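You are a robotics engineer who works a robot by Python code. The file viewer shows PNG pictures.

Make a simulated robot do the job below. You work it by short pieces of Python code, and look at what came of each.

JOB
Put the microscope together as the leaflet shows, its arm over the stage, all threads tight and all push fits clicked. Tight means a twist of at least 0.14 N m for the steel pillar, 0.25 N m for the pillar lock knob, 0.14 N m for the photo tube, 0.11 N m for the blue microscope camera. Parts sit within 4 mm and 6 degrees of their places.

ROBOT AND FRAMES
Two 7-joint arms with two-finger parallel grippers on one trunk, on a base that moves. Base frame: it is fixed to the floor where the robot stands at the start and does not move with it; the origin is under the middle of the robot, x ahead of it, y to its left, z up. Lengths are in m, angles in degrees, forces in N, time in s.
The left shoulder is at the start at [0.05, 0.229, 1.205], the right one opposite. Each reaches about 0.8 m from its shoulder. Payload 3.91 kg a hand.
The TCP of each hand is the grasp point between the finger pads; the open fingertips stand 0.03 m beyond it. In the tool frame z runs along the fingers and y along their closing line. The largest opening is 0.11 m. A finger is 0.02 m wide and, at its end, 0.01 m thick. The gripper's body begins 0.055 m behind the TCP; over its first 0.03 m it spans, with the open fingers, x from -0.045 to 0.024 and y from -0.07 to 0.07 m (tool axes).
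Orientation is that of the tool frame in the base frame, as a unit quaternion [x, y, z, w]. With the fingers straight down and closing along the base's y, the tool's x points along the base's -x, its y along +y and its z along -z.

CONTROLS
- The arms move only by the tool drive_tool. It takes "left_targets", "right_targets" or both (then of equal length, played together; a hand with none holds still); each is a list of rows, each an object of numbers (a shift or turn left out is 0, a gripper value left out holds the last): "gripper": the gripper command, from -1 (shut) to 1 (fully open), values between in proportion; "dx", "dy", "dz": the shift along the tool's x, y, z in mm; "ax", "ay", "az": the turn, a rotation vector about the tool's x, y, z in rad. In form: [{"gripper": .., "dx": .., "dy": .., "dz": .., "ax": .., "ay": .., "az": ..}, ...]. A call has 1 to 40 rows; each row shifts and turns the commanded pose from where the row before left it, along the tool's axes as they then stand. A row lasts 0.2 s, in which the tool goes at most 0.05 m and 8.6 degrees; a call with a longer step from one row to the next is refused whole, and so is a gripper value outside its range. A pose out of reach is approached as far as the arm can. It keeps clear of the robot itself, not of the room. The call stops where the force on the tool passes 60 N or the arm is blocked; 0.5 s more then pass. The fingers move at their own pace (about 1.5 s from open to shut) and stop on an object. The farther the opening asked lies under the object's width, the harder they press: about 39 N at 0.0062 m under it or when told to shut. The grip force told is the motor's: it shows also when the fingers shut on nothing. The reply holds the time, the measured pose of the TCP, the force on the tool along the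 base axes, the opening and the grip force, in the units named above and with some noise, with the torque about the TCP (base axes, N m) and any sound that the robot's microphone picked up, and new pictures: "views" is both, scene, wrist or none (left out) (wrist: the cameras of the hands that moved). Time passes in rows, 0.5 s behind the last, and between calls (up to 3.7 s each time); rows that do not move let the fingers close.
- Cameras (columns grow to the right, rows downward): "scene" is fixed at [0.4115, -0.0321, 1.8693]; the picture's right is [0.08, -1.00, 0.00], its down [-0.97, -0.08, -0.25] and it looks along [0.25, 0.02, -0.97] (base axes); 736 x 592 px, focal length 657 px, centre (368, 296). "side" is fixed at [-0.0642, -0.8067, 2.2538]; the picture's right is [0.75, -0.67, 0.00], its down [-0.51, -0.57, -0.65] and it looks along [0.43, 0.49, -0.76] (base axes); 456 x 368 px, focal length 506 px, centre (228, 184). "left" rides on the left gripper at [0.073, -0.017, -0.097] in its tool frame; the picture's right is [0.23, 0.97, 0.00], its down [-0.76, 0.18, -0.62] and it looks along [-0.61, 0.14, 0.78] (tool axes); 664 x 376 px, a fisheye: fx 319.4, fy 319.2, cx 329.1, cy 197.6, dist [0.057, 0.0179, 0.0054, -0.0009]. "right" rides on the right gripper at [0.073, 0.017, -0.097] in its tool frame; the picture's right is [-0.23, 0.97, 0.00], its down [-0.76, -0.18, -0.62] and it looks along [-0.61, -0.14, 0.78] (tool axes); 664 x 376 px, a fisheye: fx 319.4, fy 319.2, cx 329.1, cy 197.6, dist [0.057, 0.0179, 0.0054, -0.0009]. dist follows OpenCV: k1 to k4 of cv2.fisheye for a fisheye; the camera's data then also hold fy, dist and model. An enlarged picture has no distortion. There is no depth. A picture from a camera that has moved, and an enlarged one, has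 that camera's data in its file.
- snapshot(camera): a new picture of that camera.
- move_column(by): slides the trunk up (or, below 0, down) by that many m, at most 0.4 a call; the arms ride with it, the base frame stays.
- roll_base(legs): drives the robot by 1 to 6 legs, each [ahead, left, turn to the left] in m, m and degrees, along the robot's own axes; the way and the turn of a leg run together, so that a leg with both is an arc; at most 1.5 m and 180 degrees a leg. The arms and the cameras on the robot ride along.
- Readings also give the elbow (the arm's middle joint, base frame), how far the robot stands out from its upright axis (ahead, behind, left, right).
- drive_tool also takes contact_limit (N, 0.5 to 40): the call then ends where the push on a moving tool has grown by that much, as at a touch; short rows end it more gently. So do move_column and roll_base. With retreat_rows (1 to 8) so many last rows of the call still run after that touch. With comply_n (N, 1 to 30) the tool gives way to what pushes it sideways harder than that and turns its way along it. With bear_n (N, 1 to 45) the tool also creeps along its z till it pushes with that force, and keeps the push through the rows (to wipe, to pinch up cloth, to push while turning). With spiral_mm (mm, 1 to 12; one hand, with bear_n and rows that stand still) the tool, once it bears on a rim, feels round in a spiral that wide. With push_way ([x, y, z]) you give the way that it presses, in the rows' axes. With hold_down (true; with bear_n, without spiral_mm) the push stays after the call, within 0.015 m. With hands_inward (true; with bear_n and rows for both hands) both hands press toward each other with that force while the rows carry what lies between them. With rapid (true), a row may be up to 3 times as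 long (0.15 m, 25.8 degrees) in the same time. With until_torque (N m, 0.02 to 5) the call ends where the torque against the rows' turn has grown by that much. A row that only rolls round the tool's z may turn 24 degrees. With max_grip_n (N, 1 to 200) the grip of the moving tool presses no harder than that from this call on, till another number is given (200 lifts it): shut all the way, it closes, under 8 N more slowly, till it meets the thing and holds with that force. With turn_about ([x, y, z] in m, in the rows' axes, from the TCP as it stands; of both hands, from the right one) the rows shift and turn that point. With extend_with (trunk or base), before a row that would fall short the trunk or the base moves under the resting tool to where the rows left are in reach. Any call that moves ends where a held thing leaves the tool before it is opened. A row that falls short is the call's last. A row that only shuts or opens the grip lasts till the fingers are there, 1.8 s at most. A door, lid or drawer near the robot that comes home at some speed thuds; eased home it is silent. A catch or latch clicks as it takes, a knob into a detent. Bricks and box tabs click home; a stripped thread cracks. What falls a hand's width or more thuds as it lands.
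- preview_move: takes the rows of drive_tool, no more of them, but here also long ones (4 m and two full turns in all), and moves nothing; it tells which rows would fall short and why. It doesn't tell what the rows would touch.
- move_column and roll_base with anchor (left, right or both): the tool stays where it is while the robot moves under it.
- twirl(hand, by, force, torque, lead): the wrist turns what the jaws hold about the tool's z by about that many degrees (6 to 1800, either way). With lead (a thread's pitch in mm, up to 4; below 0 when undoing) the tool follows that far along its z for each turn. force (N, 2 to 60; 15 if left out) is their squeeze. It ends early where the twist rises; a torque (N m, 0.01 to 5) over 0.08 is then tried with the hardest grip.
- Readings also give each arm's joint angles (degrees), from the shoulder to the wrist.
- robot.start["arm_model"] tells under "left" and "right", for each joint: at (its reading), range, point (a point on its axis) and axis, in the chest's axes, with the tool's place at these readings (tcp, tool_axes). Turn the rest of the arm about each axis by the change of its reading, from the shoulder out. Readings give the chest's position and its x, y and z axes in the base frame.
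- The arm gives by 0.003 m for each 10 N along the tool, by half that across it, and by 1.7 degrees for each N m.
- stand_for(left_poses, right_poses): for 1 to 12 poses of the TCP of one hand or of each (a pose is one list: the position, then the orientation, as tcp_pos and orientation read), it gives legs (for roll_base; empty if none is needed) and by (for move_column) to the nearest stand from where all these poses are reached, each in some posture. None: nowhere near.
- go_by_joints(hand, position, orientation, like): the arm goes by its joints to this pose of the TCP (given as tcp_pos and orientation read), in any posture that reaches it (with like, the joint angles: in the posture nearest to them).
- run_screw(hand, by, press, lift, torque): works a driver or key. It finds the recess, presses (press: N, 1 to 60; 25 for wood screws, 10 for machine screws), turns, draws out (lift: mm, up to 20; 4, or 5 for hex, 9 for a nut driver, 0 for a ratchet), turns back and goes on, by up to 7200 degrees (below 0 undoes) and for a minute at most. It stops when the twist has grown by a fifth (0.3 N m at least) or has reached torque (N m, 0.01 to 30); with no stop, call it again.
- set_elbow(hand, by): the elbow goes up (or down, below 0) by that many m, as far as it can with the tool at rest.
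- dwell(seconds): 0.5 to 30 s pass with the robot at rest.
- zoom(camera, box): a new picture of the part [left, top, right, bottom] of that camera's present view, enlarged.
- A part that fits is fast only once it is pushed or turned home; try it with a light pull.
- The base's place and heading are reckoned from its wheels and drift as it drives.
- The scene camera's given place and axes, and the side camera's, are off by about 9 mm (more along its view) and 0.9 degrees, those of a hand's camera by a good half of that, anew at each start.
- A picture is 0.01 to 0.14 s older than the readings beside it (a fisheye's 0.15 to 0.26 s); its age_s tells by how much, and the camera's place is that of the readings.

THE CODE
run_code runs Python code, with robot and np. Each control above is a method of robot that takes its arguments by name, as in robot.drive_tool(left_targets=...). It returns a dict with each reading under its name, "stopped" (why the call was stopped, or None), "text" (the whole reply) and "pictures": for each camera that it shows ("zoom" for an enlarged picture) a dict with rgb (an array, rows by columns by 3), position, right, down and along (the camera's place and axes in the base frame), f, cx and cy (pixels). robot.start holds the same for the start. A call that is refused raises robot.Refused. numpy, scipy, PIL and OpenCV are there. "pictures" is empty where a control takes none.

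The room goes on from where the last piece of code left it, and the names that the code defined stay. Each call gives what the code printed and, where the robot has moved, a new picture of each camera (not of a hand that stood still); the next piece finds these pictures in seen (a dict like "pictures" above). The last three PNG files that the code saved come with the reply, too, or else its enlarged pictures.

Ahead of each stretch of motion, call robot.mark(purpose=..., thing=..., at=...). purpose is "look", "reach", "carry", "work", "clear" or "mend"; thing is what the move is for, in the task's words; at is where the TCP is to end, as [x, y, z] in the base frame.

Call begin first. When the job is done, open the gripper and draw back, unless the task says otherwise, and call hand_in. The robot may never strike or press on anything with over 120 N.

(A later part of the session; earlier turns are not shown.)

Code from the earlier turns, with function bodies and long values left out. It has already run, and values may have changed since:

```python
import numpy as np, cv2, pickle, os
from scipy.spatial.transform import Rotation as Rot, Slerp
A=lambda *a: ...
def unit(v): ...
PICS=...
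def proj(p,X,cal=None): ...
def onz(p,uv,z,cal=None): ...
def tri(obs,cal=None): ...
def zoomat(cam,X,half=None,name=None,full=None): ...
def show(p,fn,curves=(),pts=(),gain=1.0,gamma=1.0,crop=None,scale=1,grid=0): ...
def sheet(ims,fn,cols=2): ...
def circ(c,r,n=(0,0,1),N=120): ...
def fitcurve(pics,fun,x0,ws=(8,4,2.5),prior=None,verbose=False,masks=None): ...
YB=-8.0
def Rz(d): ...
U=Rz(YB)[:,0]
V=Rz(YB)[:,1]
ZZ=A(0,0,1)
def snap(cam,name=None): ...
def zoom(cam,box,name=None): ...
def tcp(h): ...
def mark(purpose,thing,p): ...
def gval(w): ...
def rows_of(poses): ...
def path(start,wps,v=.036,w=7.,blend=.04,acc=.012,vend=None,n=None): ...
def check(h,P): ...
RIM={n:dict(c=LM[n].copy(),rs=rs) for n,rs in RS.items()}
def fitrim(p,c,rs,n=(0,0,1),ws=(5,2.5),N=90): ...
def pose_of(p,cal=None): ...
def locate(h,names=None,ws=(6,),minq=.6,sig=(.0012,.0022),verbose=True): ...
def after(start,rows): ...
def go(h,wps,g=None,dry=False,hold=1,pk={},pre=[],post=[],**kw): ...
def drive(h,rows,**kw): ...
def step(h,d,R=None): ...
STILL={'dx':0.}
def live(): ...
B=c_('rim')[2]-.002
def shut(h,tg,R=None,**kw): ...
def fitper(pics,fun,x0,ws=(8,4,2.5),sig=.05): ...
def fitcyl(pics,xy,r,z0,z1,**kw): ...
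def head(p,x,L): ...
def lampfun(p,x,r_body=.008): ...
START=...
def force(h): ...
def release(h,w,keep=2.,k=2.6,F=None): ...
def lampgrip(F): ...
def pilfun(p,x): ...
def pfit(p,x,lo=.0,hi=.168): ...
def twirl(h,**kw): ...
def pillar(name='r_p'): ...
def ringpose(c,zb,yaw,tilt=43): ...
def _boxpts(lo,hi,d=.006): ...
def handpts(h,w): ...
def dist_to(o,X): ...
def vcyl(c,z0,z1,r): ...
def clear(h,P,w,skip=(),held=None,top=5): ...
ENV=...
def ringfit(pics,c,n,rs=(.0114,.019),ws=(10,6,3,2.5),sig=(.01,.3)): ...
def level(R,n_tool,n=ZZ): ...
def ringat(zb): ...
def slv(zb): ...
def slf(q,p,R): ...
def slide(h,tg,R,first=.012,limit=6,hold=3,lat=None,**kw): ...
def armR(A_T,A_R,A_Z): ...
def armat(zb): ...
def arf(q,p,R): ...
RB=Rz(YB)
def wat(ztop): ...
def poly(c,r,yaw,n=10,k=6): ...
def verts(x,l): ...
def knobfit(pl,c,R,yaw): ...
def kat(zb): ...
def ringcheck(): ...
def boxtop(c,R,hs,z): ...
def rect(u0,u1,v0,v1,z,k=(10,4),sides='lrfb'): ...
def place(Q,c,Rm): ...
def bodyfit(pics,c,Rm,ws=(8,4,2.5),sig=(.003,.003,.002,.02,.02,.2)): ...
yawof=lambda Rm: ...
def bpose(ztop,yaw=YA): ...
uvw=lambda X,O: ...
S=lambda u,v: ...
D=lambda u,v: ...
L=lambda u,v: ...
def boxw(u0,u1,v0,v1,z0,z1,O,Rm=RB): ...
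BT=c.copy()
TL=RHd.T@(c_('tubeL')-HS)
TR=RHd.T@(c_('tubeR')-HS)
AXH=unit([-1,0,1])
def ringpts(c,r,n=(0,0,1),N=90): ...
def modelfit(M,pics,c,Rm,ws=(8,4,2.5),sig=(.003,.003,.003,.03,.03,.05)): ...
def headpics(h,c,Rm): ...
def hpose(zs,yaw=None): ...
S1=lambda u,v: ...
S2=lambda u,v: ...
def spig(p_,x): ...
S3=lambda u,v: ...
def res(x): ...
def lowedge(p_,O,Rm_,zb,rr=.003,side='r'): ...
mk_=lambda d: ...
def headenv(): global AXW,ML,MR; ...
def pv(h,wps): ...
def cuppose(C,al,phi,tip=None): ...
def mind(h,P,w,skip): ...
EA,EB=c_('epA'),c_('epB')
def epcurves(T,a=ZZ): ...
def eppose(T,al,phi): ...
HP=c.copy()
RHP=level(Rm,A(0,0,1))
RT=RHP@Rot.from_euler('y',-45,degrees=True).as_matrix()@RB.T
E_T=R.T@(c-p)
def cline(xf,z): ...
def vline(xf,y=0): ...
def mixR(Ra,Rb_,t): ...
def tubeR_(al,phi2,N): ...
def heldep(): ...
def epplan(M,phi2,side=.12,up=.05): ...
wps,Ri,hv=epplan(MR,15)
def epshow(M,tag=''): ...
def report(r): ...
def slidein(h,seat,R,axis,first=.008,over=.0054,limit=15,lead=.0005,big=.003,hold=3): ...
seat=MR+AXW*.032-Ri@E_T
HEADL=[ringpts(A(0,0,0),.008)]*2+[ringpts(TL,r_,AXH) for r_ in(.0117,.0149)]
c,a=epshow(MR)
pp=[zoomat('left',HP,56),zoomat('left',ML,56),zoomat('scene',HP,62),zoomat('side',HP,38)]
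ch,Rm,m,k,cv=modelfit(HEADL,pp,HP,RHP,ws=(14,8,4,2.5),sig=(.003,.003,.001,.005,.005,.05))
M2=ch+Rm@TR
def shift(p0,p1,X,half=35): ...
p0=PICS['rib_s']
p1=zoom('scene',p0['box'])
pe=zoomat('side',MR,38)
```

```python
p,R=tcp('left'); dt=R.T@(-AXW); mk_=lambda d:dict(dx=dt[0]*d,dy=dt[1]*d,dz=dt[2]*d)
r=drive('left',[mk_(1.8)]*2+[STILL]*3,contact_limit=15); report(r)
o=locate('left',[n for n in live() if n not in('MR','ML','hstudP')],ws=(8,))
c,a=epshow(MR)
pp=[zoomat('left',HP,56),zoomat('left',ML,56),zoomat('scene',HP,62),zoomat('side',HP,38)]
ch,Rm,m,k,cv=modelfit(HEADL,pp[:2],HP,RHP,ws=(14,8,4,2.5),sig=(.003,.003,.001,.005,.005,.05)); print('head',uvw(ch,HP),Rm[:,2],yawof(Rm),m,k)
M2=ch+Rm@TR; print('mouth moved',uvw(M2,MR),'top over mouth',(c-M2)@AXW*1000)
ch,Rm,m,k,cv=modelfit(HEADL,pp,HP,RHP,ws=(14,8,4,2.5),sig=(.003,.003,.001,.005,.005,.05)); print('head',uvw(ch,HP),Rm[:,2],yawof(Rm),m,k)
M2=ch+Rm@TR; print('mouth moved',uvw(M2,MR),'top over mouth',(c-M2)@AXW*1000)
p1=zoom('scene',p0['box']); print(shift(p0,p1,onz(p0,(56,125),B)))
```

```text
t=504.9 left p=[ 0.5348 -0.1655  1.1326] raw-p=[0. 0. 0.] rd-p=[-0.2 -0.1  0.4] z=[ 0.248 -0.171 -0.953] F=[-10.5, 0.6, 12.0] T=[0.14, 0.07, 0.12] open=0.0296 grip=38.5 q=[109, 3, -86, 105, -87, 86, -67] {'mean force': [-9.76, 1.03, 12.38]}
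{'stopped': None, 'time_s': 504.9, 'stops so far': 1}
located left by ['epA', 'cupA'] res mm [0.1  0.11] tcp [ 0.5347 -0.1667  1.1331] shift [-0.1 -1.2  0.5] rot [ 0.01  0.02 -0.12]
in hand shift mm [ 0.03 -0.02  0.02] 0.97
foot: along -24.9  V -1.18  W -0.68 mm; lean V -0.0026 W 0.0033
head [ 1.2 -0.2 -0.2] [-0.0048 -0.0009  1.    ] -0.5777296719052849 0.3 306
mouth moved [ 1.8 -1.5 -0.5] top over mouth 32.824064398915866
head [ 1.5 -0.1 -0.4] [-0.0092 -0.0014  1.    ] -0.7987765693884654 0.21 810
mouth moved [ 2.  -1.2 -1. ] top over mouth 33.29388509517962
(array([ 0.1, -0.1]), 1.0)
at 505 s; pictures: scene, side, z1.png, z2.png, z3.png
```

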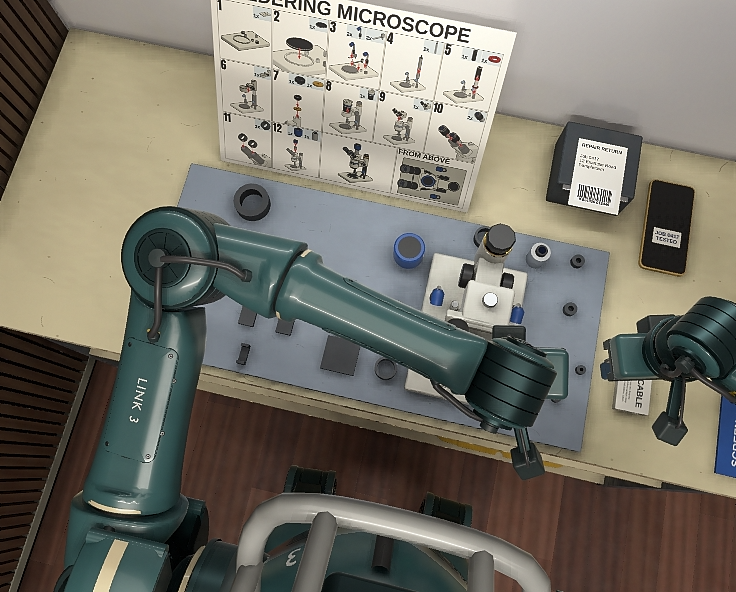

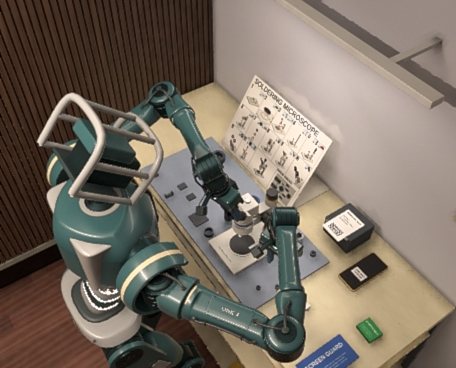

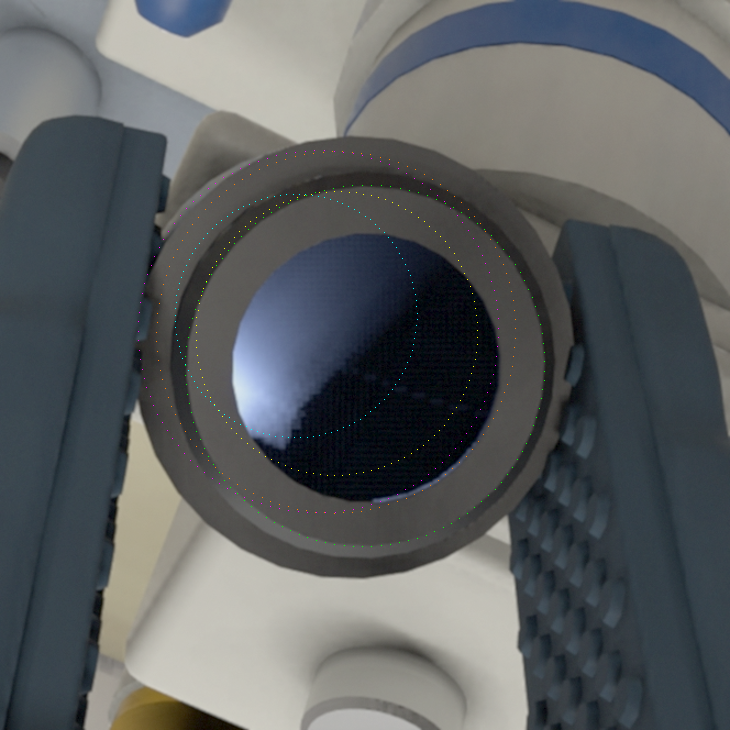

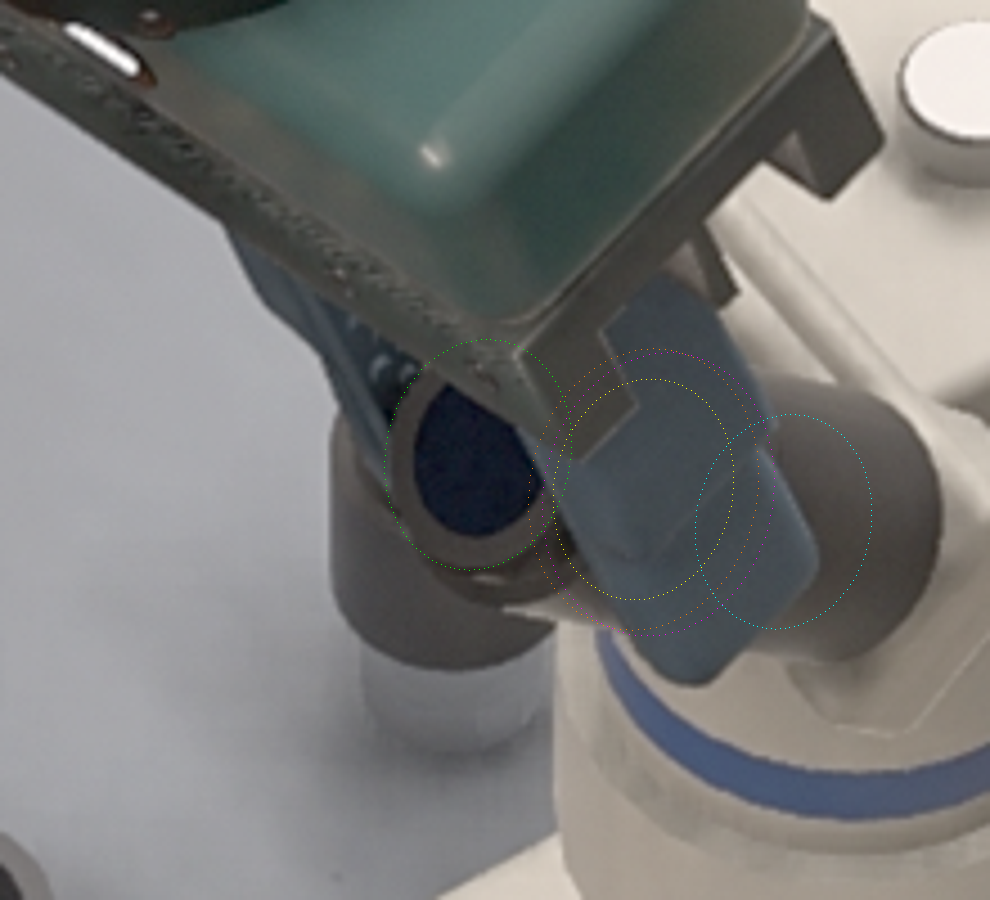

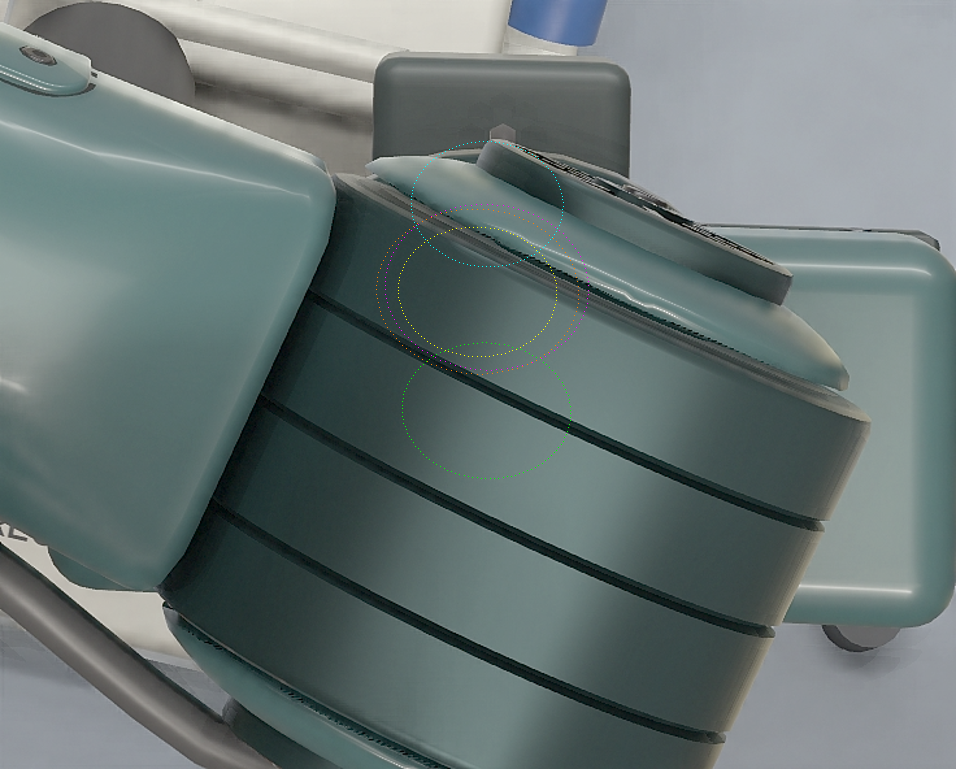

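```python
ENV['epR']=('cyl',MR,MR+AXW*.033,.0155)
ge,Re=eppose(EA,30,90); hv=ge-Re[:,2]*.028
pre,p,R=release('left',.044); print(pre)
wps=[(p-R[:,2]*.045,R),(p-R[:,2]*.045+V*.12+U*.05,mixR(R,Re,.45)),(hv-Re[:,2]*.10+V*.01,Re),(hv,Re)]
pk=dict(blend=[.015,.06,.05],vend=.008,w=8)
P=path(after(START['left'],pre),wps,**pk); print(len(P),clear('left',P,.044,top=9)); print(check('left',P), robot.preview_move(left_targets=rows_of(P))['text'][:200])
```

```text
[{'dx': np.float64(2.566448201613528), 'dy': np.float64(-0.4277938494960769), 'dz': np.float64(-4.768062113846067)}, {'gripper': -0.20000000000000007}]
20 clear: epR 5 (finger@1), tubeR 6 (finger@0), epA 8 (finger@19), tubeL 16 (finger@0.5), head 21 (finger@0), headP 31 (finger@0), sockLLstem 45 (finger@19), cam 48 (finger@19), sockLLhead 49 (finger@19)
model: margin 26 err 0.0 elbow z>=1.12 q=[ 70.  40. -82. 105. -91.  62. -31.] every row is in reach
at 505 s; pictures: scene, side
```

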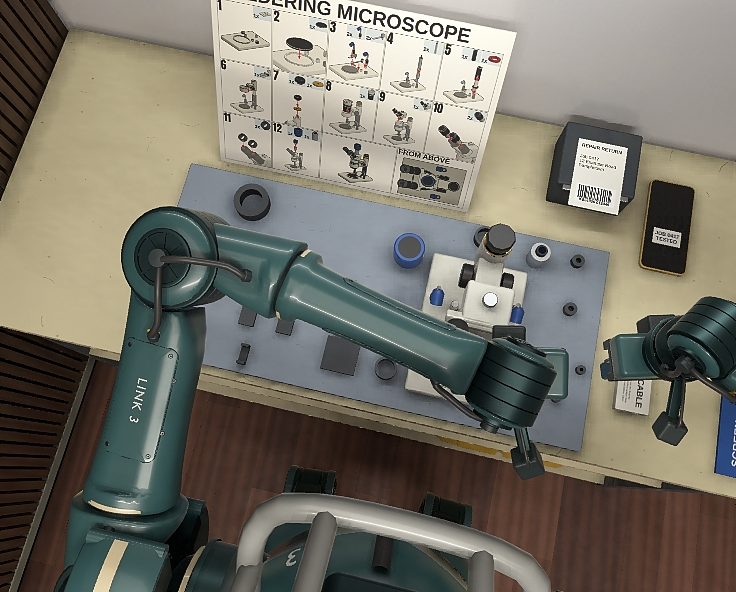

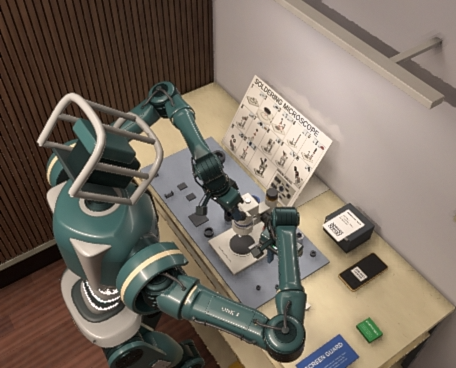

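```python
for k_ in('dx','dy','dz'): pre[0][k_]*=1.3
s0=START['left']; d0=A(pre[0]['dx'],pre[0]['dy'],pre[0]['dz'])/1000; START['left']=(p-R@(d0-A(0,0,.001)),R)
mark('reach','eyepiece',ge)
r=go('left',wps,g=[(.5,.047)],pre=pre,hold=4,pk=pk); report(r)
o=locate('left',[n for n in live() if n not in('MR','ML','hstudP')],ws=(8,))
pl=zoomat('left',EA-ZZ*.01,60); show(pl,'z1.png',epcurves(EA),gamma=.6,scale=1.1)
pa=zoomat('scene',HP-U*.05,62,'hp_s'); pb=zoomat('side',HP-U*.05,38,'hp_d')
ch,Rm,m,k,cv=modelfit(HEADL,[pa,pb],HP,RHP,ws=(14,8,4,2.5),sig=(.003,.003,.003,.01,.01,.05)); print('head',uvw(ch,BT),Rm[:,2],yawof(Rm),m,k)
a=Rm@AXH; M2=ch+Rm@TR
ce=[fitrim(q,M2+a*.032,[.0089,.012],a,ws=(8,)) for q in(pa,pb)]; X,e=tri([(q,proj(q,x[0])) for q,x in zip((pa,pb),ce)]); print('top over mouth',(X-M2)@a*1000,'side',np.linalg.norm(np.cross(X-M2,a))*1000,e,[x[1] for x in ce])
show(pa,'z2.png',[cv,circ(M2+a*.032,.012,a)],scale=1.4,gamma=.6); show(pb,'z3.png',[cv,circ(M2+a*.032,.012,a)],crop=(108,74,348,294),scale=4,gamma=.6)
```

```text
t=510.2 left p=[ 0.6432 -0.0196  0.9418] raw-p=[1.  1.5 0. ] rd-p=[ 0.7  1.1 -0.9] z=[-0.068 -0.493 -0.867] F=[-1.0, -0.9, 0.5] T=[-0.02, 0.04, 0.02] open=0.0475 grip=0.0 q=[77, 41, -91, 105, -88, 57, -31] {'mean force': [0.07, 0.05, 0.24]}
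{'stopped': None, 'time_s': 510.2, 'stops so far': 1}
located left by ['epA', 'cupA', 'cam'] res mm [0.13 0.06 0.05] tcp [ 0.644  -0.0189  0.9411] shift [-0.2 -0.8 -0.7] rot [0.02 0.09 0.02]
head [14.6 -0.5 52.1] [0.0046 0.0069 1.    ] -0.31055583275505505 0.21 719
top over mouth 32.12115887686111 side 1.0036541295806114 [np.float64(0.03), np.float64(0.03)] [np.float64(0.9055555555555556), np.float64(0.8222222222222222)]
at 510 s; pictures: scene, left, side, z1.png, z2.png, z3.png
```

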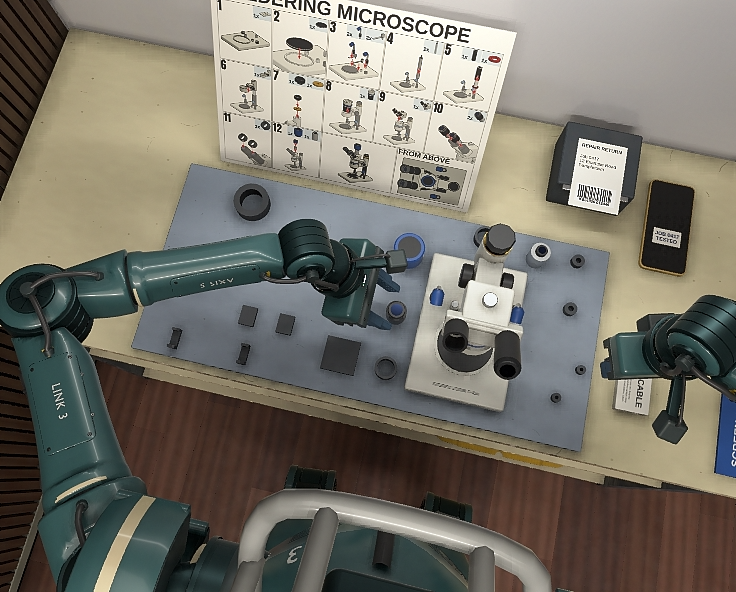

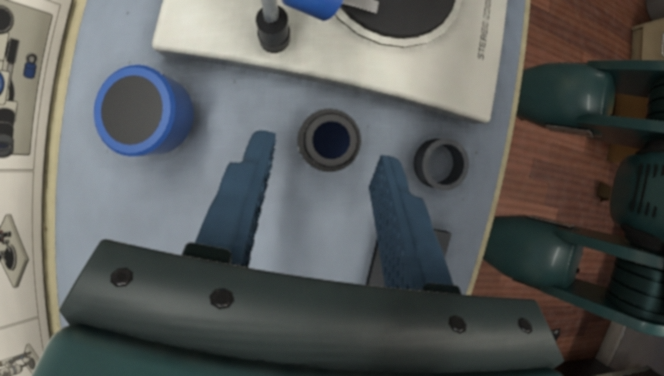

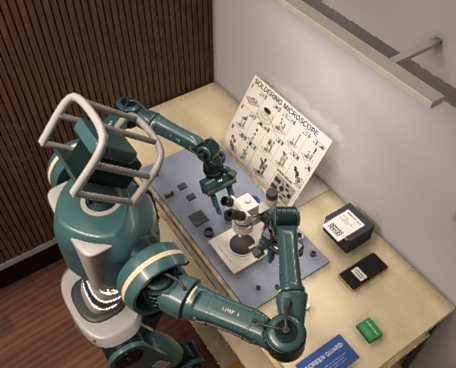

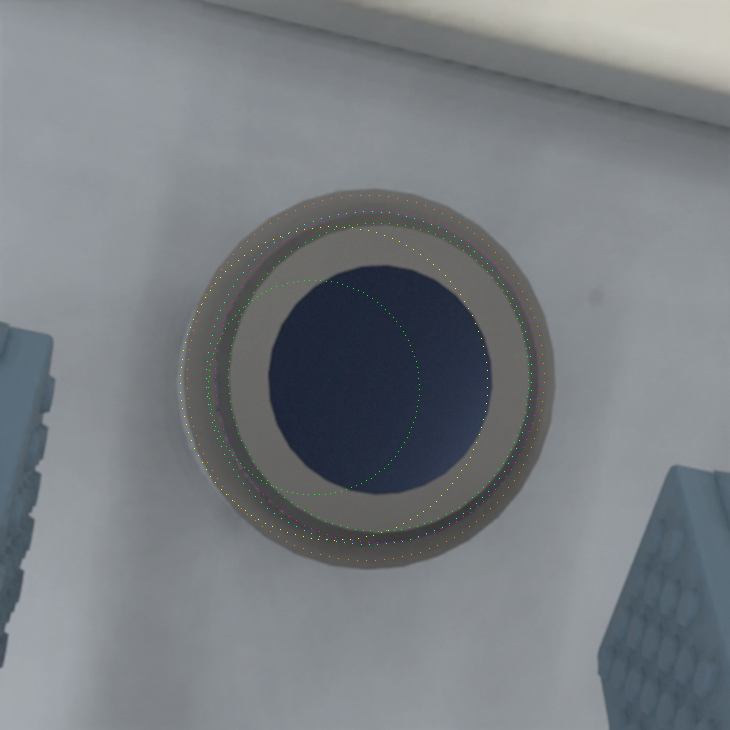

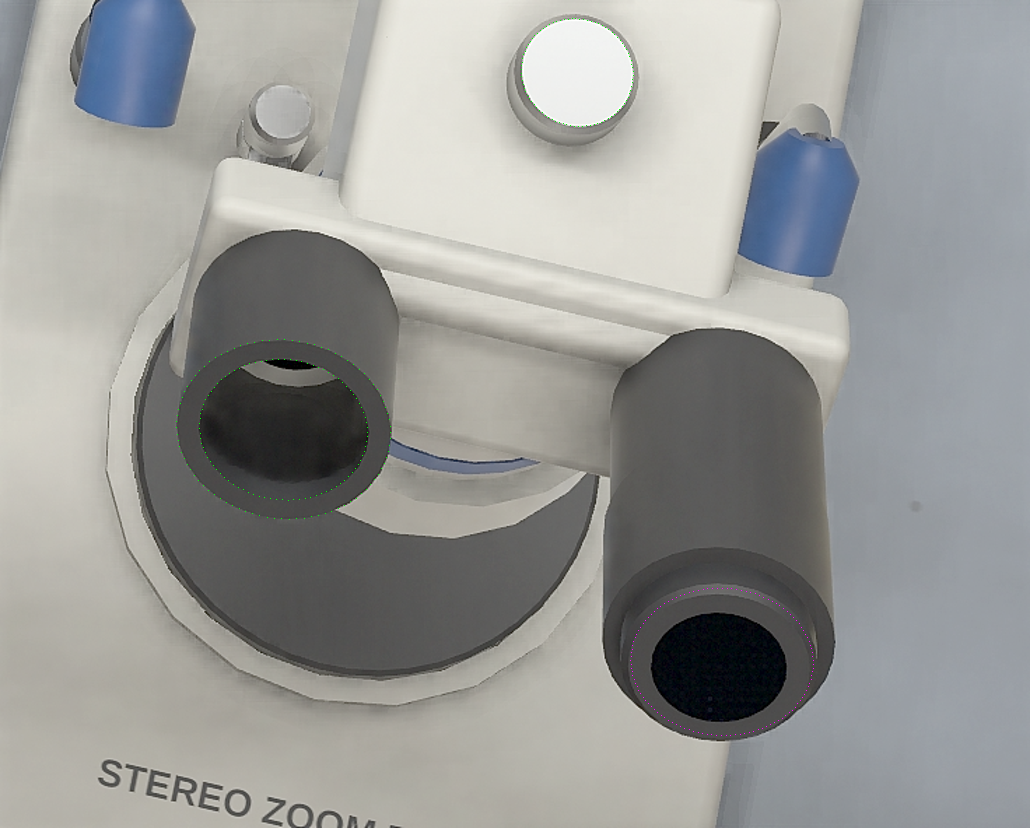

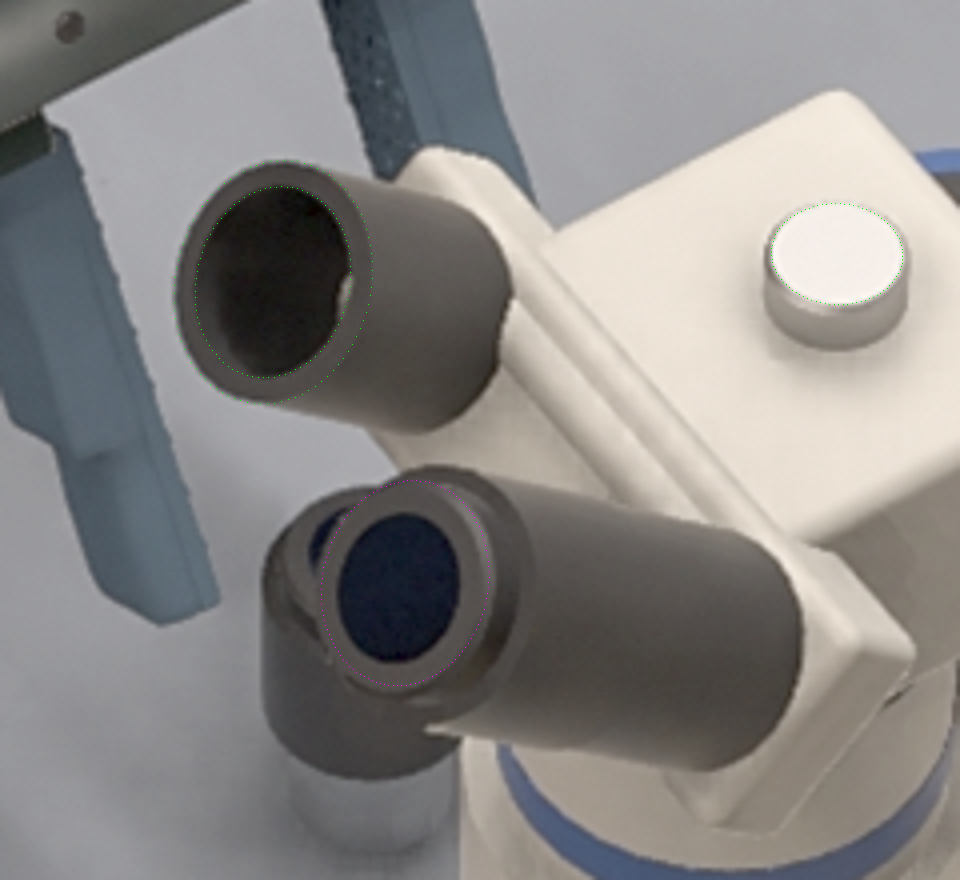

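```python
HEADX=HEADL+[ringpts(TR+AXH*.032,r_,AXH) for r_ in(.0089,.012)]
def refit_head(M,extra=()):
    global HP,RHP,RT
    pa=zoomat('scene',HP-U*.05,62,'hp_s'); pb=zoomat('side',HP-U*.05,38,'hp_d')
    ch,Rm,m,k,cv=modelfit(M,[pa,pb]+list(extra),HP,RHP,ws=(14,8,4,2.5),sig=(.003,.003,.003,.01,.01,.05)); print('head',uvw(ch,BT),Rm[:,2],round(yawof(Rm),2),m,k)
    HP=ch; RHP=Rm; headenv(); RT=RHP@Rot.from_euler('y',-45,degrees=True).as_matrix()@RB.T
    RIM['hstudP']['c']=HP.copy()
    for n_,M_ in(('ML',ML),('MR',MR)): RIM[n_].update(c=M_.copy(),n=AXW.copy())
    return pa,pb,cv
pa,pb,cv=refit_head(HEADX); RIM['MR']['gone']=True; ENV['epR']=('cyl',MR,MR+AXW*.032,.0155)
cl=[fitrim(q,ML,[.0117,.0149],AXW,ws=(5,2.5)) for q in(pa,pb)]; X,e=tri([(q,proj(q,x[0])) for q,x in zip((pa,pb),cl)]); print('ML direct',uvw(X,ML),e)
r=go('left',[(ge,Re)],g=.041,hold=1,pk=dict(v=.014,acc=.005),post=[dict(gripper=gval(.022)),STILL,STILL,STILL])
o=locate('left',['cupA','cam'],ws=(8,))
p,R=tcp('left'); pl=zoomat('left',EA-ZZ*.005,60)
c,q,m=fitrim(pl,EA,[.0089,.012],ws=(8,)); E_T=R.T@(c-p); E_N=R.T@ZZ; print((c-EA)*1000,E_T,E_N,q)
show(pl,'z1.png',[circ(c,.012),circ(c-ZZ*.006,.0155)],gamma=.6,scale=1.1)
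pe=zoomat('side',EA-ZZ*.028,38); show(pe,'z2.png',[circ(c,.012),circ(c-ZZ*.032,.0155),circ(c-ZZ*.055,.0115)],crop=(168,110,288,250),scale=6,gamma=.6)
```

```text
head [14.5 -0.6 52.4] [-0.0085  0.0002  1.    ] -0.59 0.36 1054
ML direct [-0.1 -0.2  0.4] [np.float64(0.02), np.float64(0.02)]
t=512.5 left p=[ 0.6408 -0.0338  0.9177] raw-p=[-1.   0.3  0.7] rd-p=[-0.2 -0.3  0.4] z=[-0.068 -0.499 -0.864] F=[0.5, 0.5, -0.5] T=[0.01, 0.02, 0.01] open=0.0297 grip=38.4 q=[74, 38, -92, 104, -90, 54, -30] {'mean force': [0.15, 0.25, 0.16]}
located left by ['cupA', 'cam'] res mm [0. 0.] tcp [ 0.6403 -0.0338  0.9185] shift [ 0.5 -0.4  0.1] rot [-0.01 -0.02 -0.  ]
[-0.7522  0.214   0.    ] [0.0073 0.     0.0069] [ 0.5043 -0.0025 -0.8635] 0.9944444444444445
at 513 s; pictures: scene, left, side, z1.png, z2.png
```

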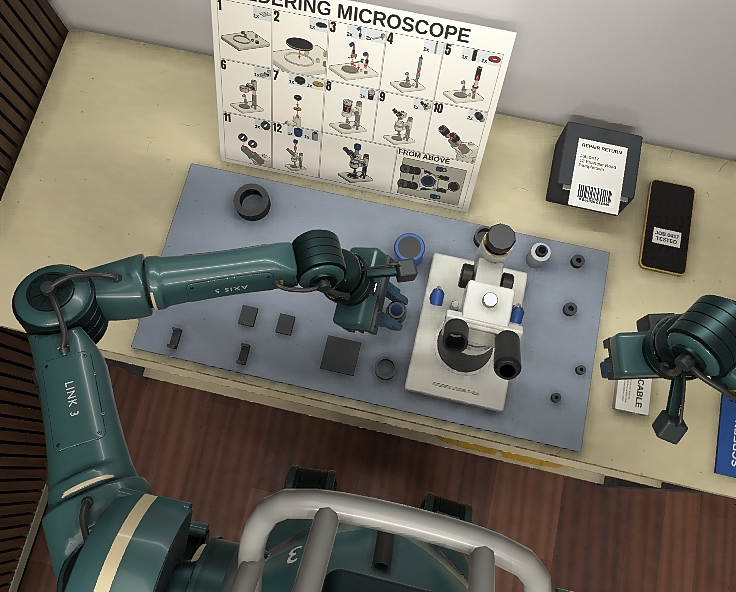

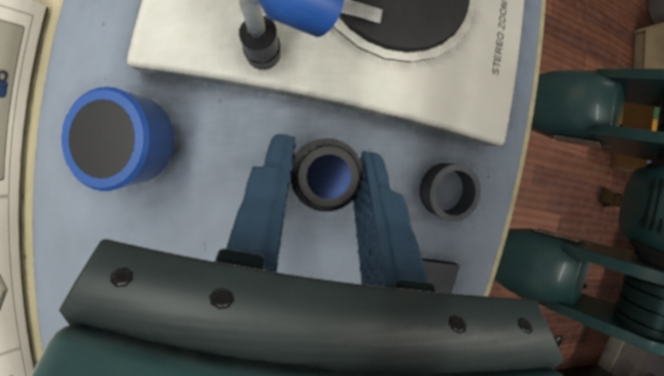

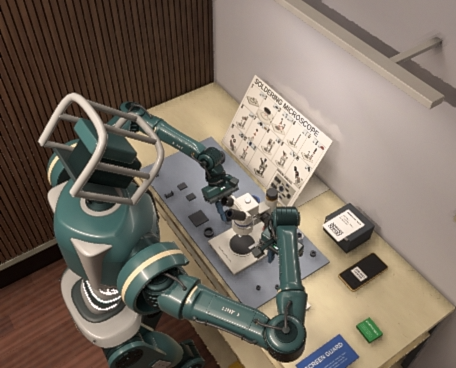

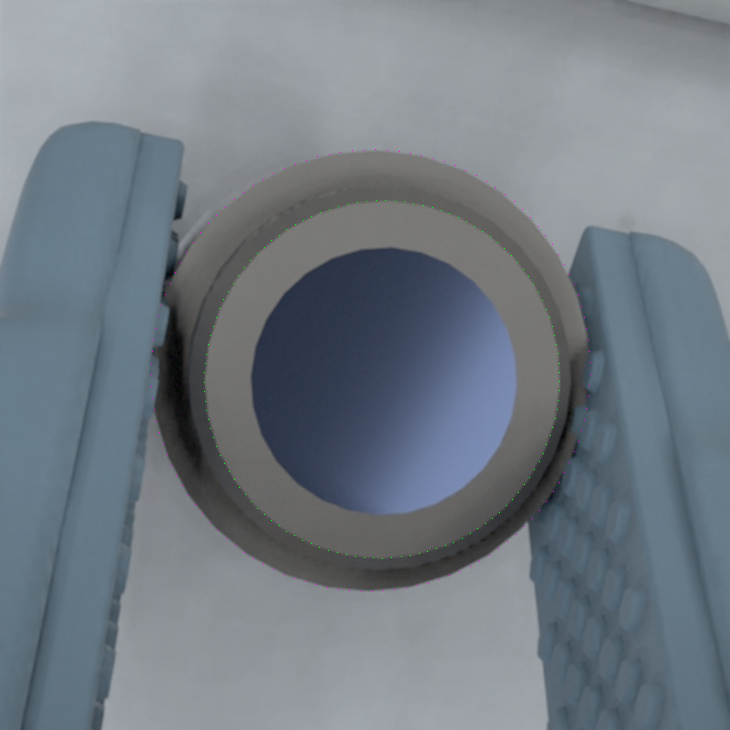

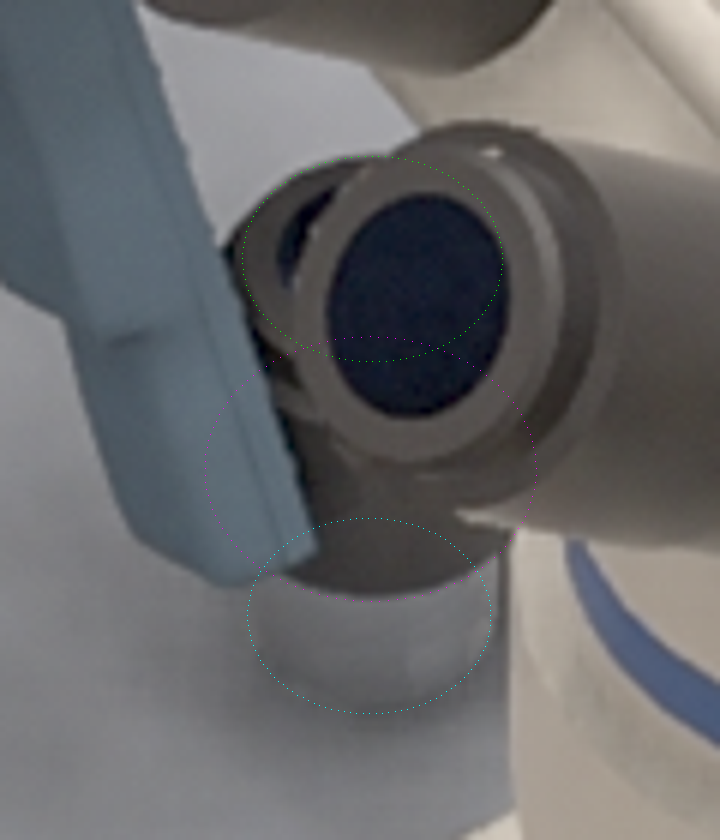

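```python
RIM['epA']['gone']=True; ENV.pop('epA',None)
RHP=Rz(YB-.55); headenv(); ML=X.copy(); RIM['ML']['c']=ML.copy(); RIM['ML']['n']=AXW.copy(); RT=RHP@Rot.from_euler('y',-45,degrees=True).as_matrix()@RB.T
ENV['epR']=('cyl',MR,MR+AXW*.032,.0155)
Ri=tubeR_(30,15,E_N); F=E_T-E_N*.056; p,R=tcp('left'); hv=ML+AXW*.006-Ri@F; Rm_=mixR(R,Ri,.65)
wps=[(p+A(0,0,.06)+V*.025,R),(ML+V*.075+ZZ*.012-U*.005-Rm_@F,Rm_),(hv+AXW*.008+ZZ*.004,Ri),(hv,Ri)]
pk=dict(blend=[.04,.05,.012],vend=.006)
P=path(tcp('left'),wps,**pk); print(len(P),clear('left',P,.03,held=heldep(),top=9,skip=('mat',))); print('  ',check('left',P),robot.preview_move(left_targets=rows_of(P))['text'][:200])
print(clear('left',[(hv-AXW*.030,Ri)],.044,top=5))
```

```text
20 clear: tubeL 6 (held@19), epR 21 (finger@19), base 21 (held@0), chest 26 (camera@17), head 26 (held@19), sockLLstem 33 (finger@0), tubeR 36 (held@19), headP 36 (held@19), strip 39 (camera@16)
   model: margin 24 err 0.0 elbow z>=1.11 q=[123.  14. -92. 117. -75.  77. -67.] every row is in reach
clear: tubeL 8 (finger@0), epR 11 (finger@0), tubeR 16 (finger@0), head 25 (finger@0), headP 34 (finger@0)
at 513 s; pictures: scene, side
```

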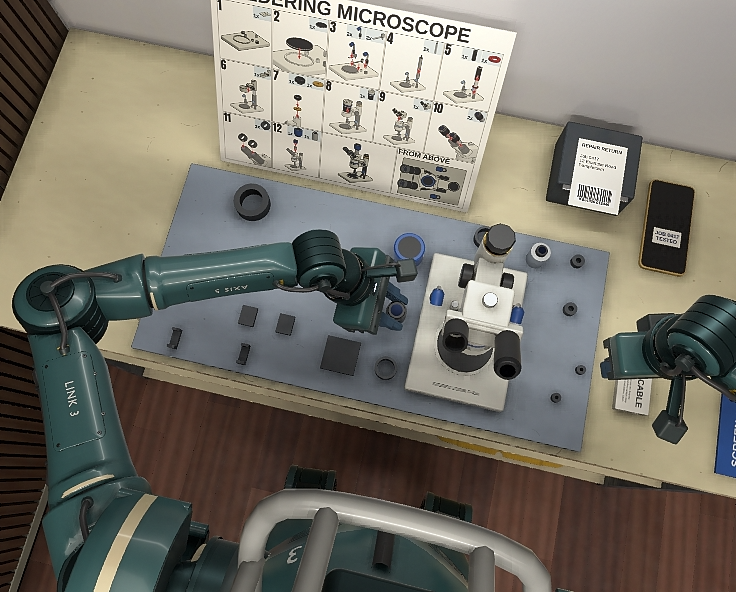

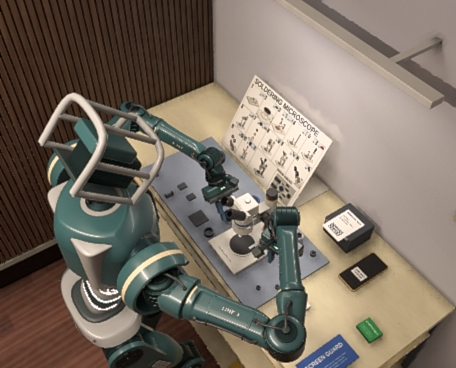

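```python
mark('carry','eyepiece',hv-AXW*.030)
ce=[fitrim(q,MR+AXW*.032,[.0089,.012],AXW,ws=(8,)) for q in(pa,pb)]; X,e=tri([(q,proj(q,x[0])) for q,x in zip((pa,pb),ce)]); RIM['ER']=dict(c=X,rs=[.0089,.012],n=AXW.copy())
r=go('left',wps,hold=4,pk=pk)
o=locate('left',[n for n in live() if n!='ML'],ws=(8,))
c,a=epshow(ML)
```

```text
t=517.2 left p=[ 0.5223 -0.1033  1.1551] raw-p=[-0.4 -1.2 -0.5] rd-p=[ 0.6  0.2 -0.2] z=[ 0.246 -0.171 -0.954] F=[-0.7, -0.3, -1.1] T=[-0.01, -0.01, -0.04] open=0.0297 grip=38.1 q=[110, 13, -81, 117, -83, 89, -64] {'mean force': [0.21, 0.04, -0.62]}
located left by ['cupA', 'ER'] res mm [0.01 0.03] tcp [ 0.5228 -0.1036  1.1552] shift [0.8 1.  0.6] rot [-0.01  0.01  0.04]
in hand shift mm [0.   0.03 0.  ] 0.97
foot: along 5.7  V -0.22  W -0.41 mm; lean V -0.0053 W 0.0017
at 517 s; pictures: scene, left, side, z1.png, z2.png, z3.png
```

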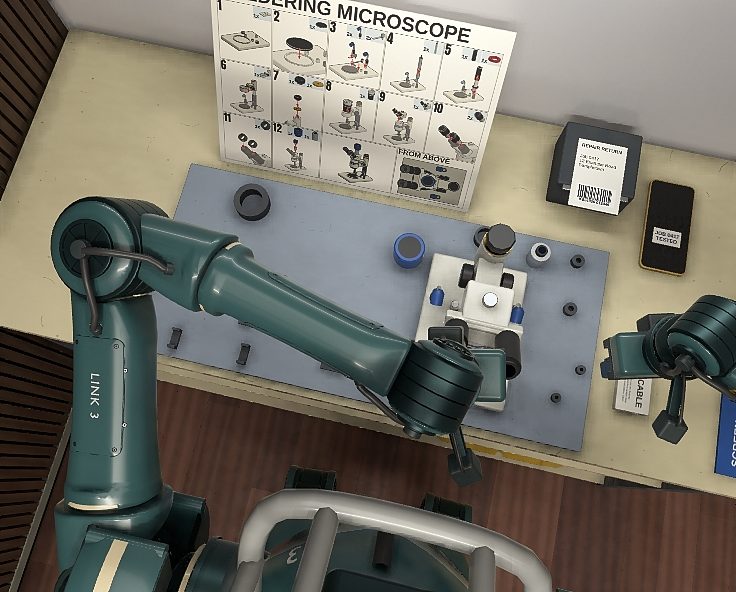

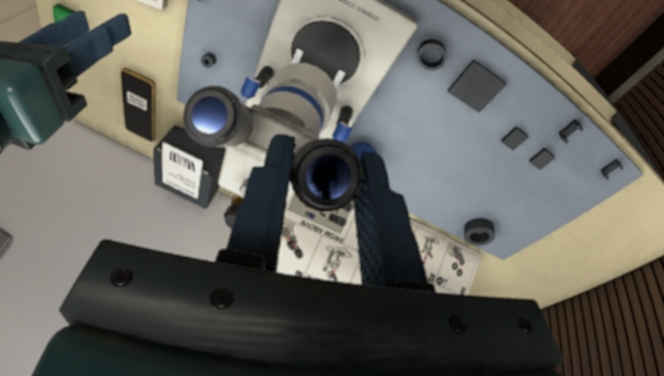

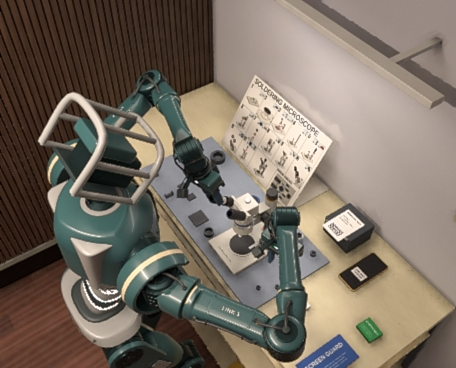

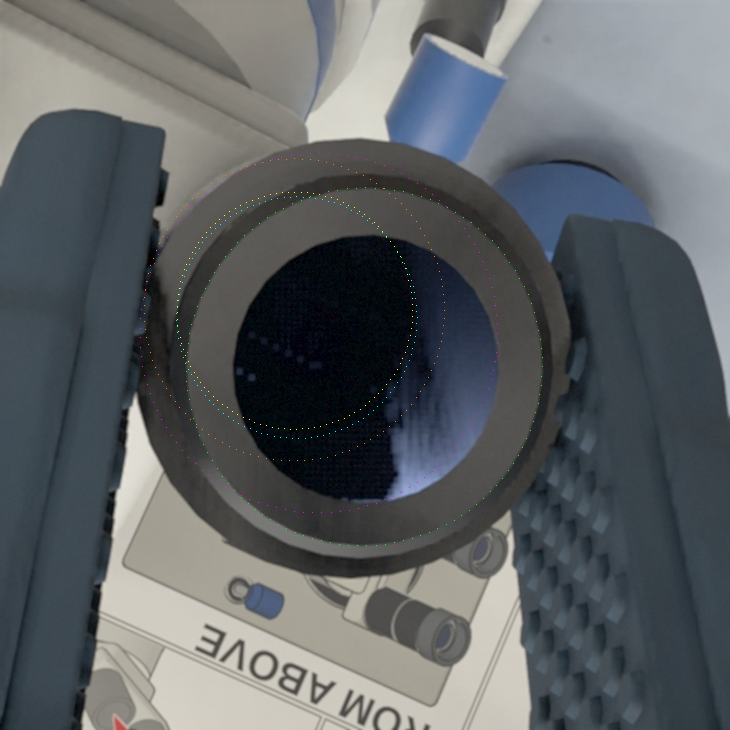

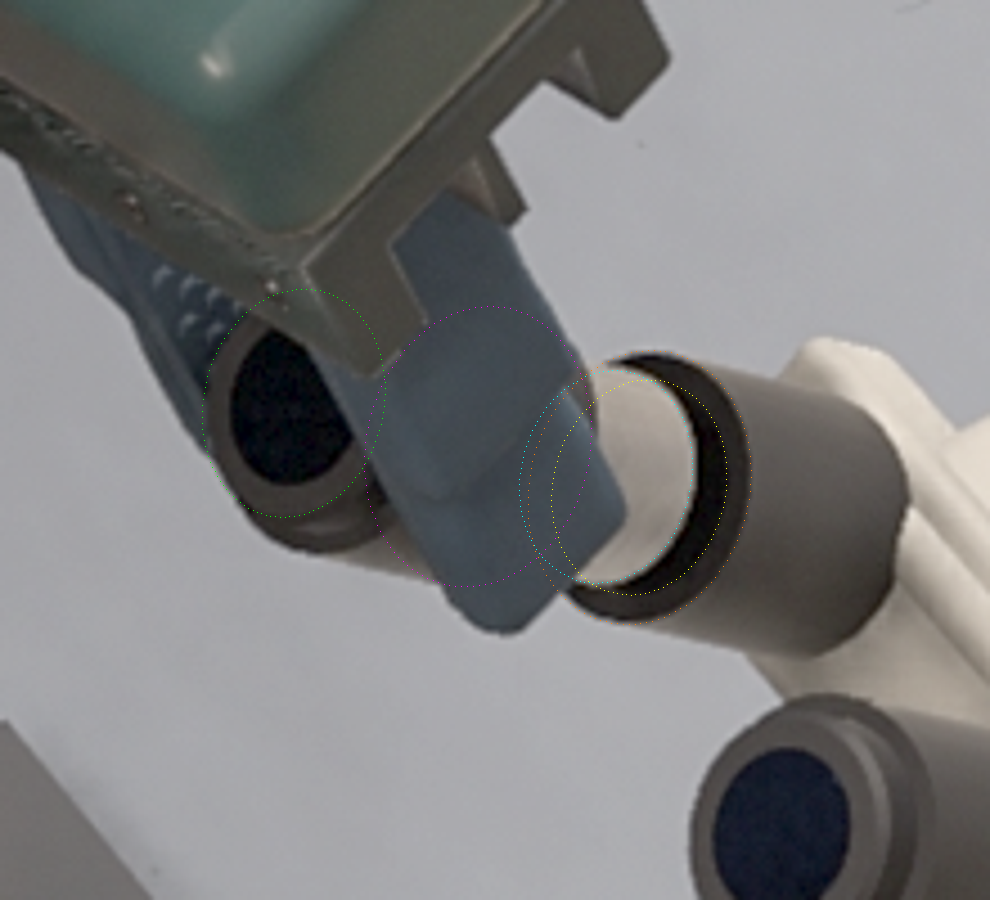

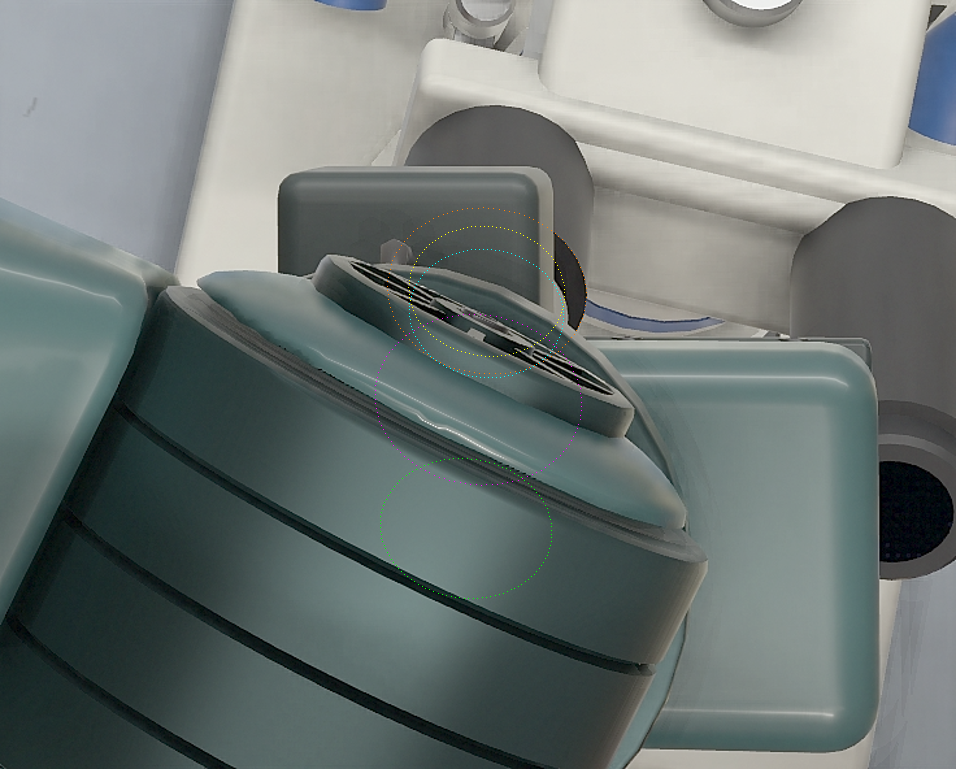

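```python
seat=ML+AXW*.032-Ri@E_T
mark('work','eyepiece',seat)
r=slidein('left',seat,Ri,-AXW,first=.010,over=.007,limit=17)
o=locate('left',[n for n in live() if n not in('ML','ER','hstudP')],ws=(8,))
c,a=epshow(ML)
```

```text
t=521.6 left p=[ 0.5436 -0.1054  1.1339] raw-p=[ 0. -0.  0.] rd-p=[ 1.3  0.1 -0.1] z=[ 0.242 -0.165 -0.956] F=[-10.2, 4.7, 12.0] T=[0.08, 0.03, 0.03] open=0.0297 grip=38.3 q=[108, 14, -84, 115, -87, 87, -68] {'mean force': [-9.66, 4.43, 11.25]}
{'stopped': None, 'time_s': 521.6, 'stops so far': 1}
located left by ['cupA'] res mm [0.01] tcp [ 0.5441 -0.1059  1.134 ] shift [ 0.5 -0.5  0.1] rot [-0.03 -0.03 -0.02]
in hand shift mm [0.   0.02 0.  ] 0.95
foot: along -24.4  V 0.50  W -0.35 mm; lean V 0.0005 W -0.0010
at 522 s; pictures: scene, left, side, z1.png, z2.png, z3.png
```

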